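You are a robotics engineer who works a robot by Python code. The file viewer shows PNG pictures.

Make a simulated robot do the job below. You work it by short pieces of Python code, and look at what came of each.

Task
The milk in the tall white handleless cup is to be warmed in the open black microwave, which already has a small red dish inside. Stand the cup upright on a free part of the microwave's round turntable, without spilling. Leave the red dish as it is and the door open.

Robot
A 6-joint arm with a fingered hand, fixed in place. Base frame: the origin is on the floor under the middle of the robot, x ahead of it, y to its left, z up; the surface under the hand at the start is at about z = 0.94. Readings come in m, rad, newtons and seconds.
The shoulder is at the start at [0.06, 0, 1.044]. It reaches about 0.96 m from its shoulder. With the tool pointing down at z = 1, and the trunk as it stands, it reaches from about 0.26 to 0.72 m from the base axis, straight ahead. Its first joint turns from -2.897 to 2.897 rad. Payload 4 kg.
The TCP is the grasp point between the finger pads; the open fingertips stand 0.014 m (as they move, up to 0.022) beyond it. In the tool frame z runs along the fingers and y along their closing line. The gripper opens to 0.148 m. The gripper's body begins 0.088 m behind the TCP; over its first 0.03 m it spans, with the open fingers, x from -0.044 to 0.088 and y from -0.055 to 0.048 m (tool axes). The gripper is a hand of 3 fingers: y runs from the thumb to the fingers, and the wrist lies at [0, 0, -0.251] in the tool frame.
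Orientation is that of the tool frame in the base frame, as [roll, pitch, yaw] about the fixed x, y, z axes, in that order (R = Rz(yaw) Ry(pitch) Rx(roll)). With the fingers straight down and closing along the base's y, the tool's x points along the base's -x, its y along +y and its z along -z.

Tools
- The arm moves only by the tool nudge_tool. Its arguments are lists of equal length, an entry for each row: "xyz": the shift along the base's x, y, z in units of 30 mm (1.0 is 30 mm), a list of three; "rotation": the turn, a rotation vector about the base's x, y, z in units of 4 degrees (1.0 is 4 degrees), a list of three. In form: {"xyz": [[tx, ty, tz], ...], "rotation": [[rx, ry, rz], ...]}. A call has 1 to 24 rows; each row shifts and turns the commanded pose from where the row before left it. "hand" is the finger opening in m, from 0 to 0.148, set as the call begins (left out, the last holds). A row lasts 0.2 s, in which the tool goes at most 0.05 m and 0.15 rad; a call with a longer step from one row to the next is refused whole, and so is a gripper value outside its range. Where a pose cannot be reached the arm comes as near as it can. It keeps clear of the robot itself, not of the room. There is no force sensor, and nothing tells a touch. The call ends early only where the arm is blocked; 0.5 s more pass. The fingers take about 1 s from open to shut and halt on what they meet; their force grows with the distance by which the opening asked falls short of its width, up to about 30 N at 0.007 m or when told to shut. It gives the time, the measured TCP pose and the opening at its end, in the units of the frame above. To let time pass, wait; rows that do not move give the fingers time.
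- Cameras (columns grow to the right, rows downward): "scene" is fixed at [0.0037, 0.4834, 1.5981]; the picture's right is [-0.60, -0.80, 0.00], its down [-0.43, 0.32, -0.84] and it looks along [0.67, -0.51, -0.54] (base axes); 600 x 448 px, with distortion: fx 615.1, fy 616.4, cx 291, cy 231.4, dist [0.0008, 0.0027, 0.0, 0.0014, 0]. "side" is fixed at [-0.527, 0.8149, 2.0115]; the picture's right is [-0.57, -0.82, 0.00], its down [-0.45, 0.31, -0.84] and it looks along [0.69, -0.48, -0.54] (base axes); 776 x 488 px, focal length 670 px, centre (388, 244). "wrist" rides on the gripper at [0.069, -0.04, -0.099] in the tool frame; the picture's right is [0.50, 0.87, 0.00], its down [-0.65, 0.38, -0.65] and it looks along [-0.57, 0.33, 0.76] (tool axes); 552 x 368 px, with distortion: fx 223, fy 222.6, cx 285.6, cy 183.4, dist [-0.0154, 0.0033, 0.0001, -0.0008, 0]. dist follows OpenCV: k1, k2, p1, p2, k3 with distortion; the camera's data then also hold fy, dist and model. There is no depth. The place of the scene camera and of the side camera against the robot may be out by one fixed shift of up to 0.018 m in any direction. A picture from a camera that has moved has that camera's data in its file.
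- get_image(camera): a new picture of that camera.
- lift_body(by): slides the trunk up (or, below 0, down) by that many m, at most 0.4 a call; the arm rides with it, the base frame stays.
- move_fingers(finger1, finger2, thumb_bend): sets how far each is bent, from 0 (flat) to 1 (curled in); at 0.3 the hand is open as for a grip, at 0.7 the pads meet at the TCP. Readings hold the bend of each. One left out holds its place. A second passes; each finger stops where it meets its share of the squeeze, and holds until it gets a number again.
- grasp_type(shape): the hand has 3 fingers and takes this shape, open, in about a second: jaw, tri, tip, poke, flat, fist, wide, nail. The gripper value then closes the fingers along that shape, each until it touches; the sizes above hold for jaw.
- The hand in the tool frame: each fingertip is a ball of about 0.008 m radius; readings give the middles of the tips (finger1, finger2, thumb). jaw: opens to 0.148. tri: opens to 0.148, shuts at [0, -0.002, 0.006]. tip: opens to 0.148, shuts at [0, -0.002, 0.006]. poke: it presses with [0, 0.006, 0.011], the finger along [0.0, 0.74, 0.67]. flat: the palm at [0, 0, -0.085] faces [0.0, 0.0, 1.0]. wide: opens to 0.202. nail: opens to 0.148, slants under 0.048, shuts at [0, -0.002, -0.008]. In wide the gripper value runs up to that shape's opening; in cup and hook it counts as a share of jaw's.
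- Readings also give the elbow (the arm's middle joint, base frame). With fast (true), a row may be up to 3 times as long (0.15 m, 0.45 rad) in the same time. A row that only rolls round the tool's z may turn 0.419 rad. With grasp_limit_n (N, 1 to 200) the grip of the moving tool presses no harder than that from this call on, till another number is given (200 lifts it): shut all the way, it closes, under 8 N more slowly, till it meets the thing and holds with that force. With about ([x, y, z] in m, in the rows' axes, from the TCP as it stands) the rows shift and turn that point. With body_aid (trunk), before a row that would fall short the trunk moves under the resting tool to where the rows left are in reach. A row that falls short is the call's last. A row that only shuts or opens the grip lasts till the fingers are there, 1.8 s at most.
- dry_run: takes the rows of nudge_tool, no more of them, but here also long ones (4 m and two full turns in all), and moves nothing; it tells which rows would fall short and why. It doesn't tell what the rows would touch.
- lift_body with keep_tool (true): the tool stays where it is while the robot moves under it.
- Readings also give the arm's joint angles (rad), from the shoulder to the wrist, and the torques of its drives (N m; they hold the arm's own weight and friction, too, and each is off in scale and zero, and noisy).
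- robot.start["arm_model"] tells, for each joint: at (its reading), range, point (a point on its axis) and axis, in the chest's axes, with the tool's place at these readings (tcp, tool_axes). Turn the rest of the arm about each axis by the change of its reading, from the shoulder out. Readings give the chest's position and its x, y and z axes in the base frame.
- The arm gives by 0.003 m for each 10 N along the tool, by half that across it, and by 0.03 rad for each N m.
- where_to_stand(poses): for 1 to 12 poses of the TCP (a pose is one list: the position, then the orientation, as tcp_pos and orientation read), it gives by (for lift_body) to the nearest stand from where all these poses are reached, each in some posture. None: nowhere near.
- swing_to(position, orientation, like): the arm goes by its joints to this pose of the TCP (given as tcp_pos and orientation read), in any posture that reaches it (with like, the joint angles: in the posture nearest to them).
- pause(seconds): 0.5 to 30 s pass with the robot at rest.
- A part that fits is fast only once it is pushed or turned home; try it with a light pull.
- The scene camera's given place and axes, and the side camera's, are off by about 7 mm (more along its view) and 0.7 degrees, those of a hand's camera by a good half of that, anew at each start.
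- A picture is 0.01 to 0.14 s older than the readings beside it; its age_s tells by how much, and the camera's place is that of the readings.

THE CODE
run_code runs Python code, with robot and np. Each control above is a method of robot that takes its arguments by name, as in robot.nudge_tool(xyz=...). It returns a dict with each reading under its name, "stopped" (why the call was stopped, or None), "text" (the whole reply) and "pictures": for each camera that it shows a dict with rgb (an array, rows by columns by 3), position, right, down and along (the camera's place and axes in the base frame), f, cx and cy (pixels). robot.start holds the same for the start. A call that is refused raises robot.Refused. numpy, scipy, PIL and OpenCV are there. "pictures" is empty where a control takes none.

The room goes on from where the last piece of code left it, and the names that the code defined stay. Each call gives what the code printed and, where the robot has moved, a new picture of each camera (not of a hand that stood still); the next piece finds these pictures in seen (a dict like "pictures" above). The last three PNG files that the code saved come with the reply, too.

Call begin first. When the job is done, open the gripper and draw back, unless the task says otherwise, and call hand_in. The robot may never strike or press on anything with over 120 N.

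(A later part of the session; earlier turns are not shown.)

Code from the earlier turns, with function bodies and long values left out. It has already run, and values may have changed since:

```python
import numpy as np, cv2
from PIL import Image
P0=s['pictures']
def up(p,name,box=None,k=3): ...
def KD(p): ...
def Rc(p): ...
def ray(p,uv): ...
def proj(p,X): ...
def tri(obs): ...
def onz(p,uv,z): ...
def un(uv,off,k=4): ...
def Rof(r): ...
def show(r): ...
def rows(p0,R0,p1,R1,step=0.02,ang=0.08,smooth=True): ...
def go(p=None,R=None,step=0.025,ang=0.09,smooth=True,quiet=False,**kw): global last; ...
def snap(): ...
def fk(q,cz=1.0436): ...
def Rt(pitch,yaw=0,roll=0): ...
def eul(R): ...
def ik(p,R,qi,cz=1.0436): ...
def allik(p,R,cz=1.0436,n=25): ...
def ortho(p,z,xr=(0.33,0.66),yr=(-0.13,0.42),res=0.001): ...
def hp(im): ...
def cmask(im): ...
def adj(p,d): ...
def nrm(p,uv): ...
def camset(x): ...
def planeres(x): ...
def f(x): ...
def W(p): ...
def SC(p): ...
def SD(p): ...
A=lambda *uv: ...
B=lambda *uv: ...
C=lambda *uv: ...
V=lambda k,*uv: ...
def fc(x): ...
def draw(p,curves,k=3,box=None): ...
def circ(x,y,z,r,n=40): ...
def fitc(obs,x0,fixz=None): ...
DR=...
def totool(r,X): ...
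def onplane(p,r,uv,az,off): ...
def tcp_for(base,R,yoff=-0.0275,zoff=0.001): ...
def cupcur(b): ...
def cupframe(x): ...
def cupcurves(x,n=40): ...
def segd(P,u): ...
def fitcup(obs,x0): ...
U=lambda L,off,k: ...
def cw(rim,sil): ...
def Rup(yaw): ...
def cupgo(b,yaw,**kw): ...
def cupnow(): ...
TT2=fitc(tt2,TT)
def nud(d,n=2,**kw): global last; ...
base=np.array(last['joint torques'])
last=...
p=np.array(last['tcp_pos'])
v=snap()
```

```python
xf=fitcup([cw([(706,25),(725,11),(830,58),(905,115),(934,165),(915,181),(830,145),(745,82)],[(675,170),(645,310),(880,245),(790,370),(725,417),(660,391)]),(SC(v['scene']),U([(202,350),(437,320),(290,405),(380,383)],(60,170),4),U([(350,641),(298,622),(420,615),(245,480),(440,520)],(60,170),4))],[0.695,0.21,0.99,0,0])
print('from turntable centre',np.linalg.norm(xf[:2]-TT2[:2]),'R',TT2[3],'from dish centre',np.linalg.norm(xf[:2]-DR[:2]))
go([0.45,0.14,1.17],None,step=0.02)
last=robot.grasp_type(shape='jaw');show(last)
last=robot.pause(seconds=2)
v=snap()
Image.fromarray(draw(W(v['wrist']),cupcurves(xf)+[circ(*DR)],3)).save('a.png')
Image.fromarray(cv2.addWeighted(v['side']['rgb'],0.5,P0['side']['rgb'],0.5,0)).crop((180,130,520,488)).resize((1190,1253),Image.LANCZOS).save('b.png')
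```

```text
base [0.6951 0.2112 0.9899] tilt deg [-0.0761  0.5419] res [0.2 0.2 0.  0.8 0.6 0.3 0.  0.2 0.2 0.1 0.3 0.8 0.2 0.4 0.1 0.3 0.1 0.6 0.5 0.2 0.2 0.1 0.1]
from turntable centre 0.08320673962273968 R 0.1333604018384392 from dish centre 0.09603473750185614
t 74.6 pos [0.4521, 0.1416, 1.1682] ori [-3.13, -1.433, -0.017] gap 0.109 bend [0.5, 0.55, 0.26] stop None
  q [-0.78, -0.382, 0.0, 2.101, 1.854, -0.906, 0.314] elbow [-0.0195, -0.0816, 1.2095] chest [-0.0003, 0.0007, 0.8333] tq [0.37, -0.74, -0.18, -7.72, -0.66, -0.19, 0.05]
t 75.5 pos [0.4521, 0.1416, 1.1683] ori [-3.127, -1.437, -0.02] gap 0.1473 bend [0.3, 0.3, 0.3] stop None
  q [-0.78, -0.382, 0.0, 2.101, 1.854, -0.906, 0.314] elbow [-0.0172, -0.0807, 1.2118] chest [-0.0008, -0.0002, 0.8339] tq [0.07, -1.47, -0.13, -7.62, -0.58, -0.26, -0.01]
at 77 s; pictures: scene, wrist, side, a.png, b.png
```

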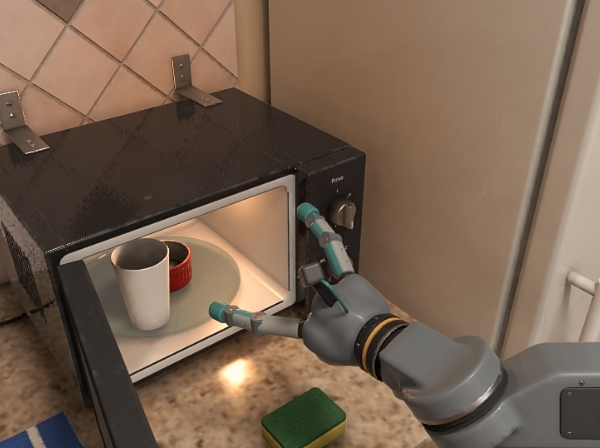

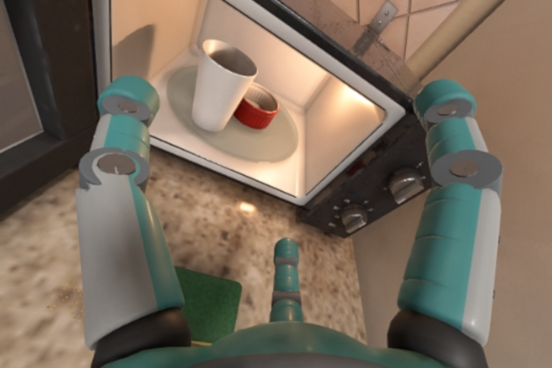

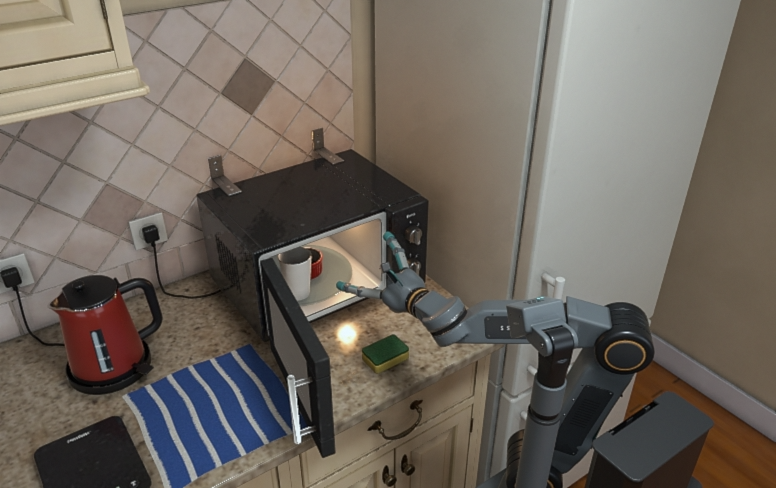

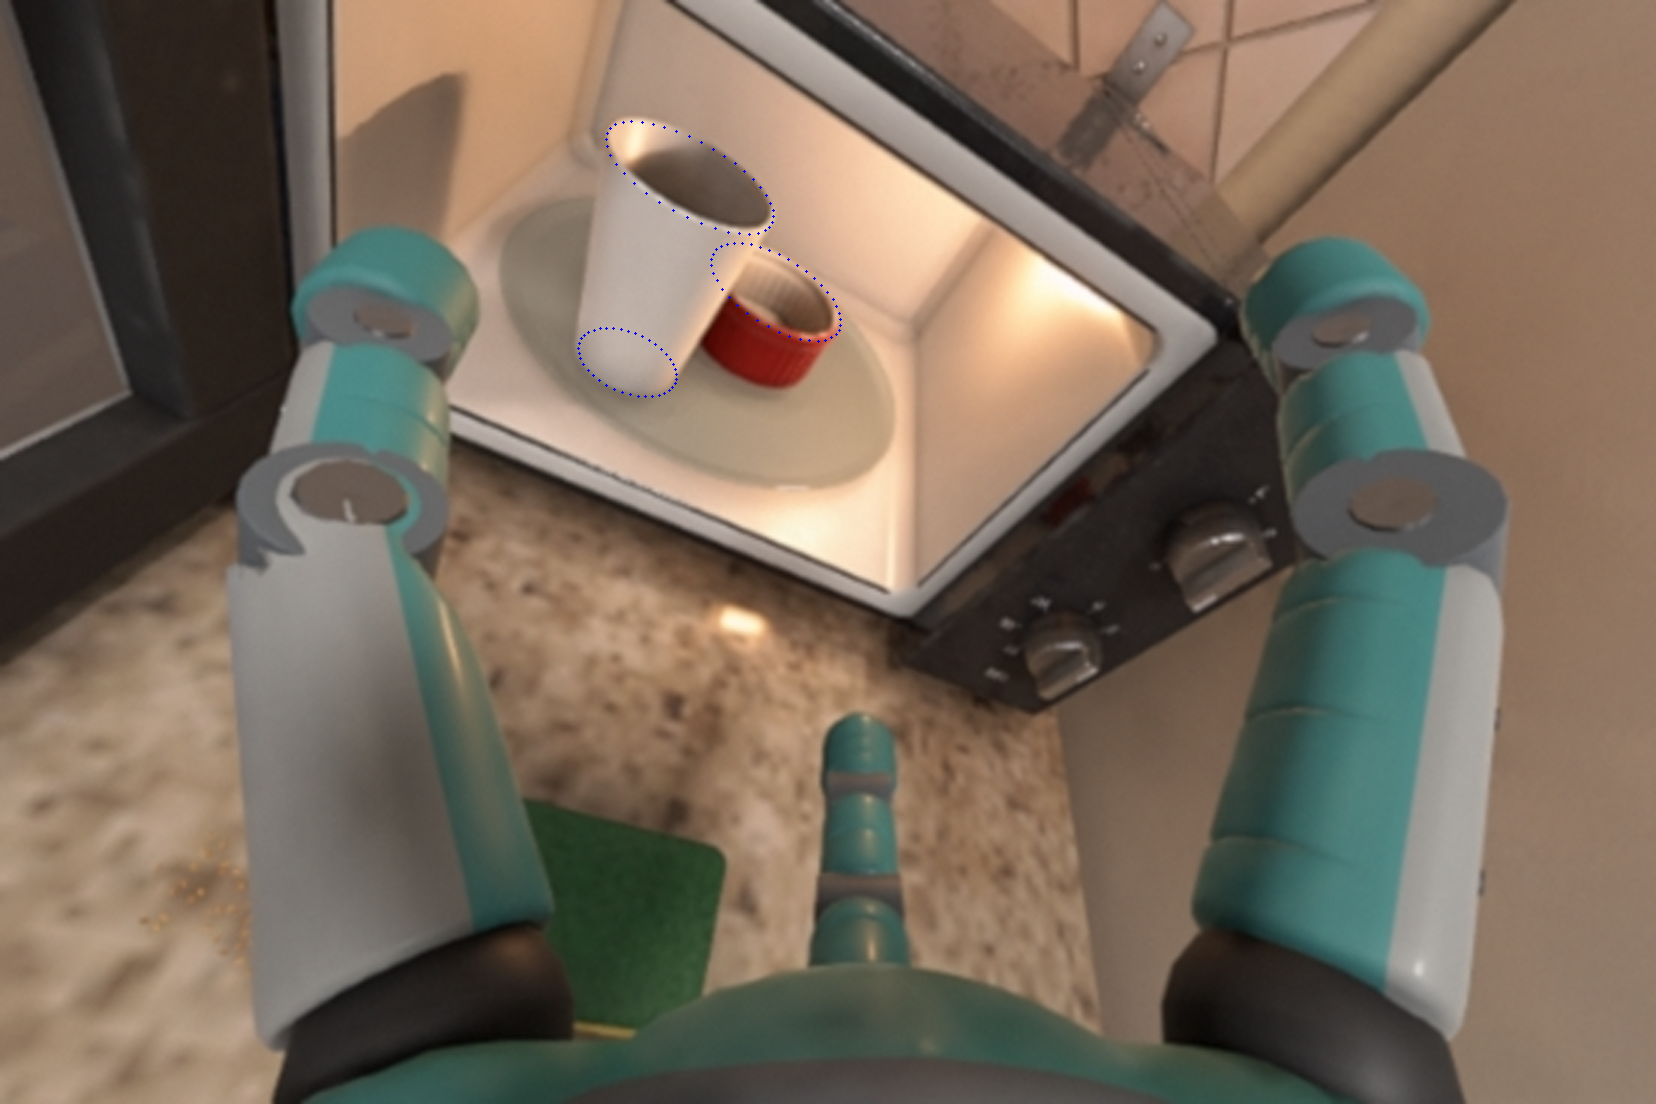

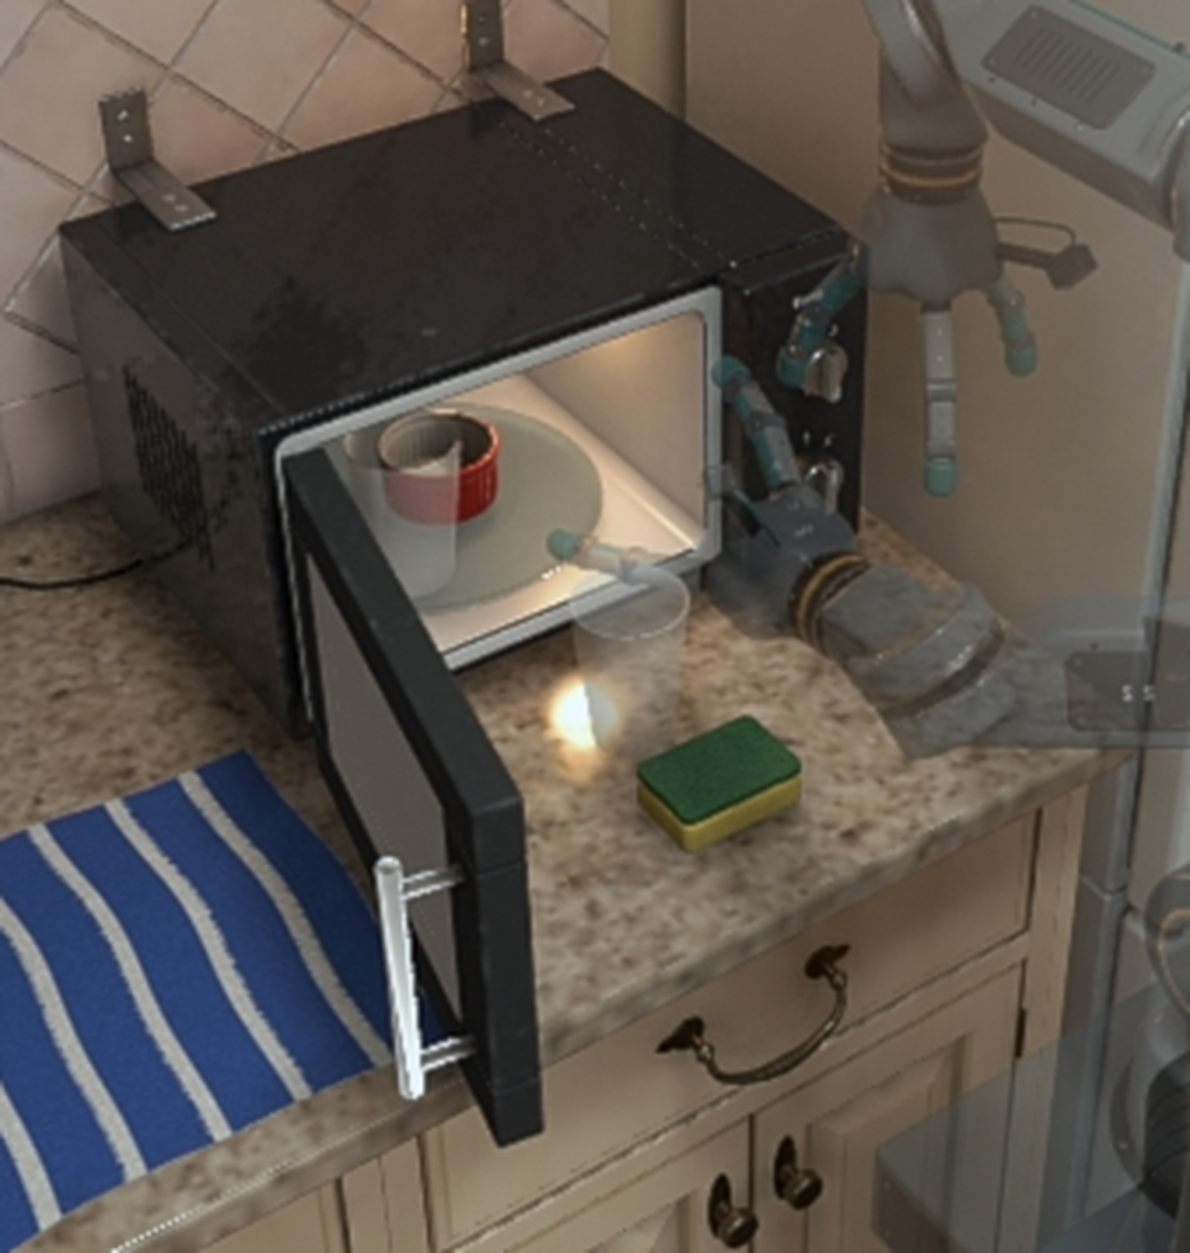

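Request:
hand_in()

```text
Handed in.
```

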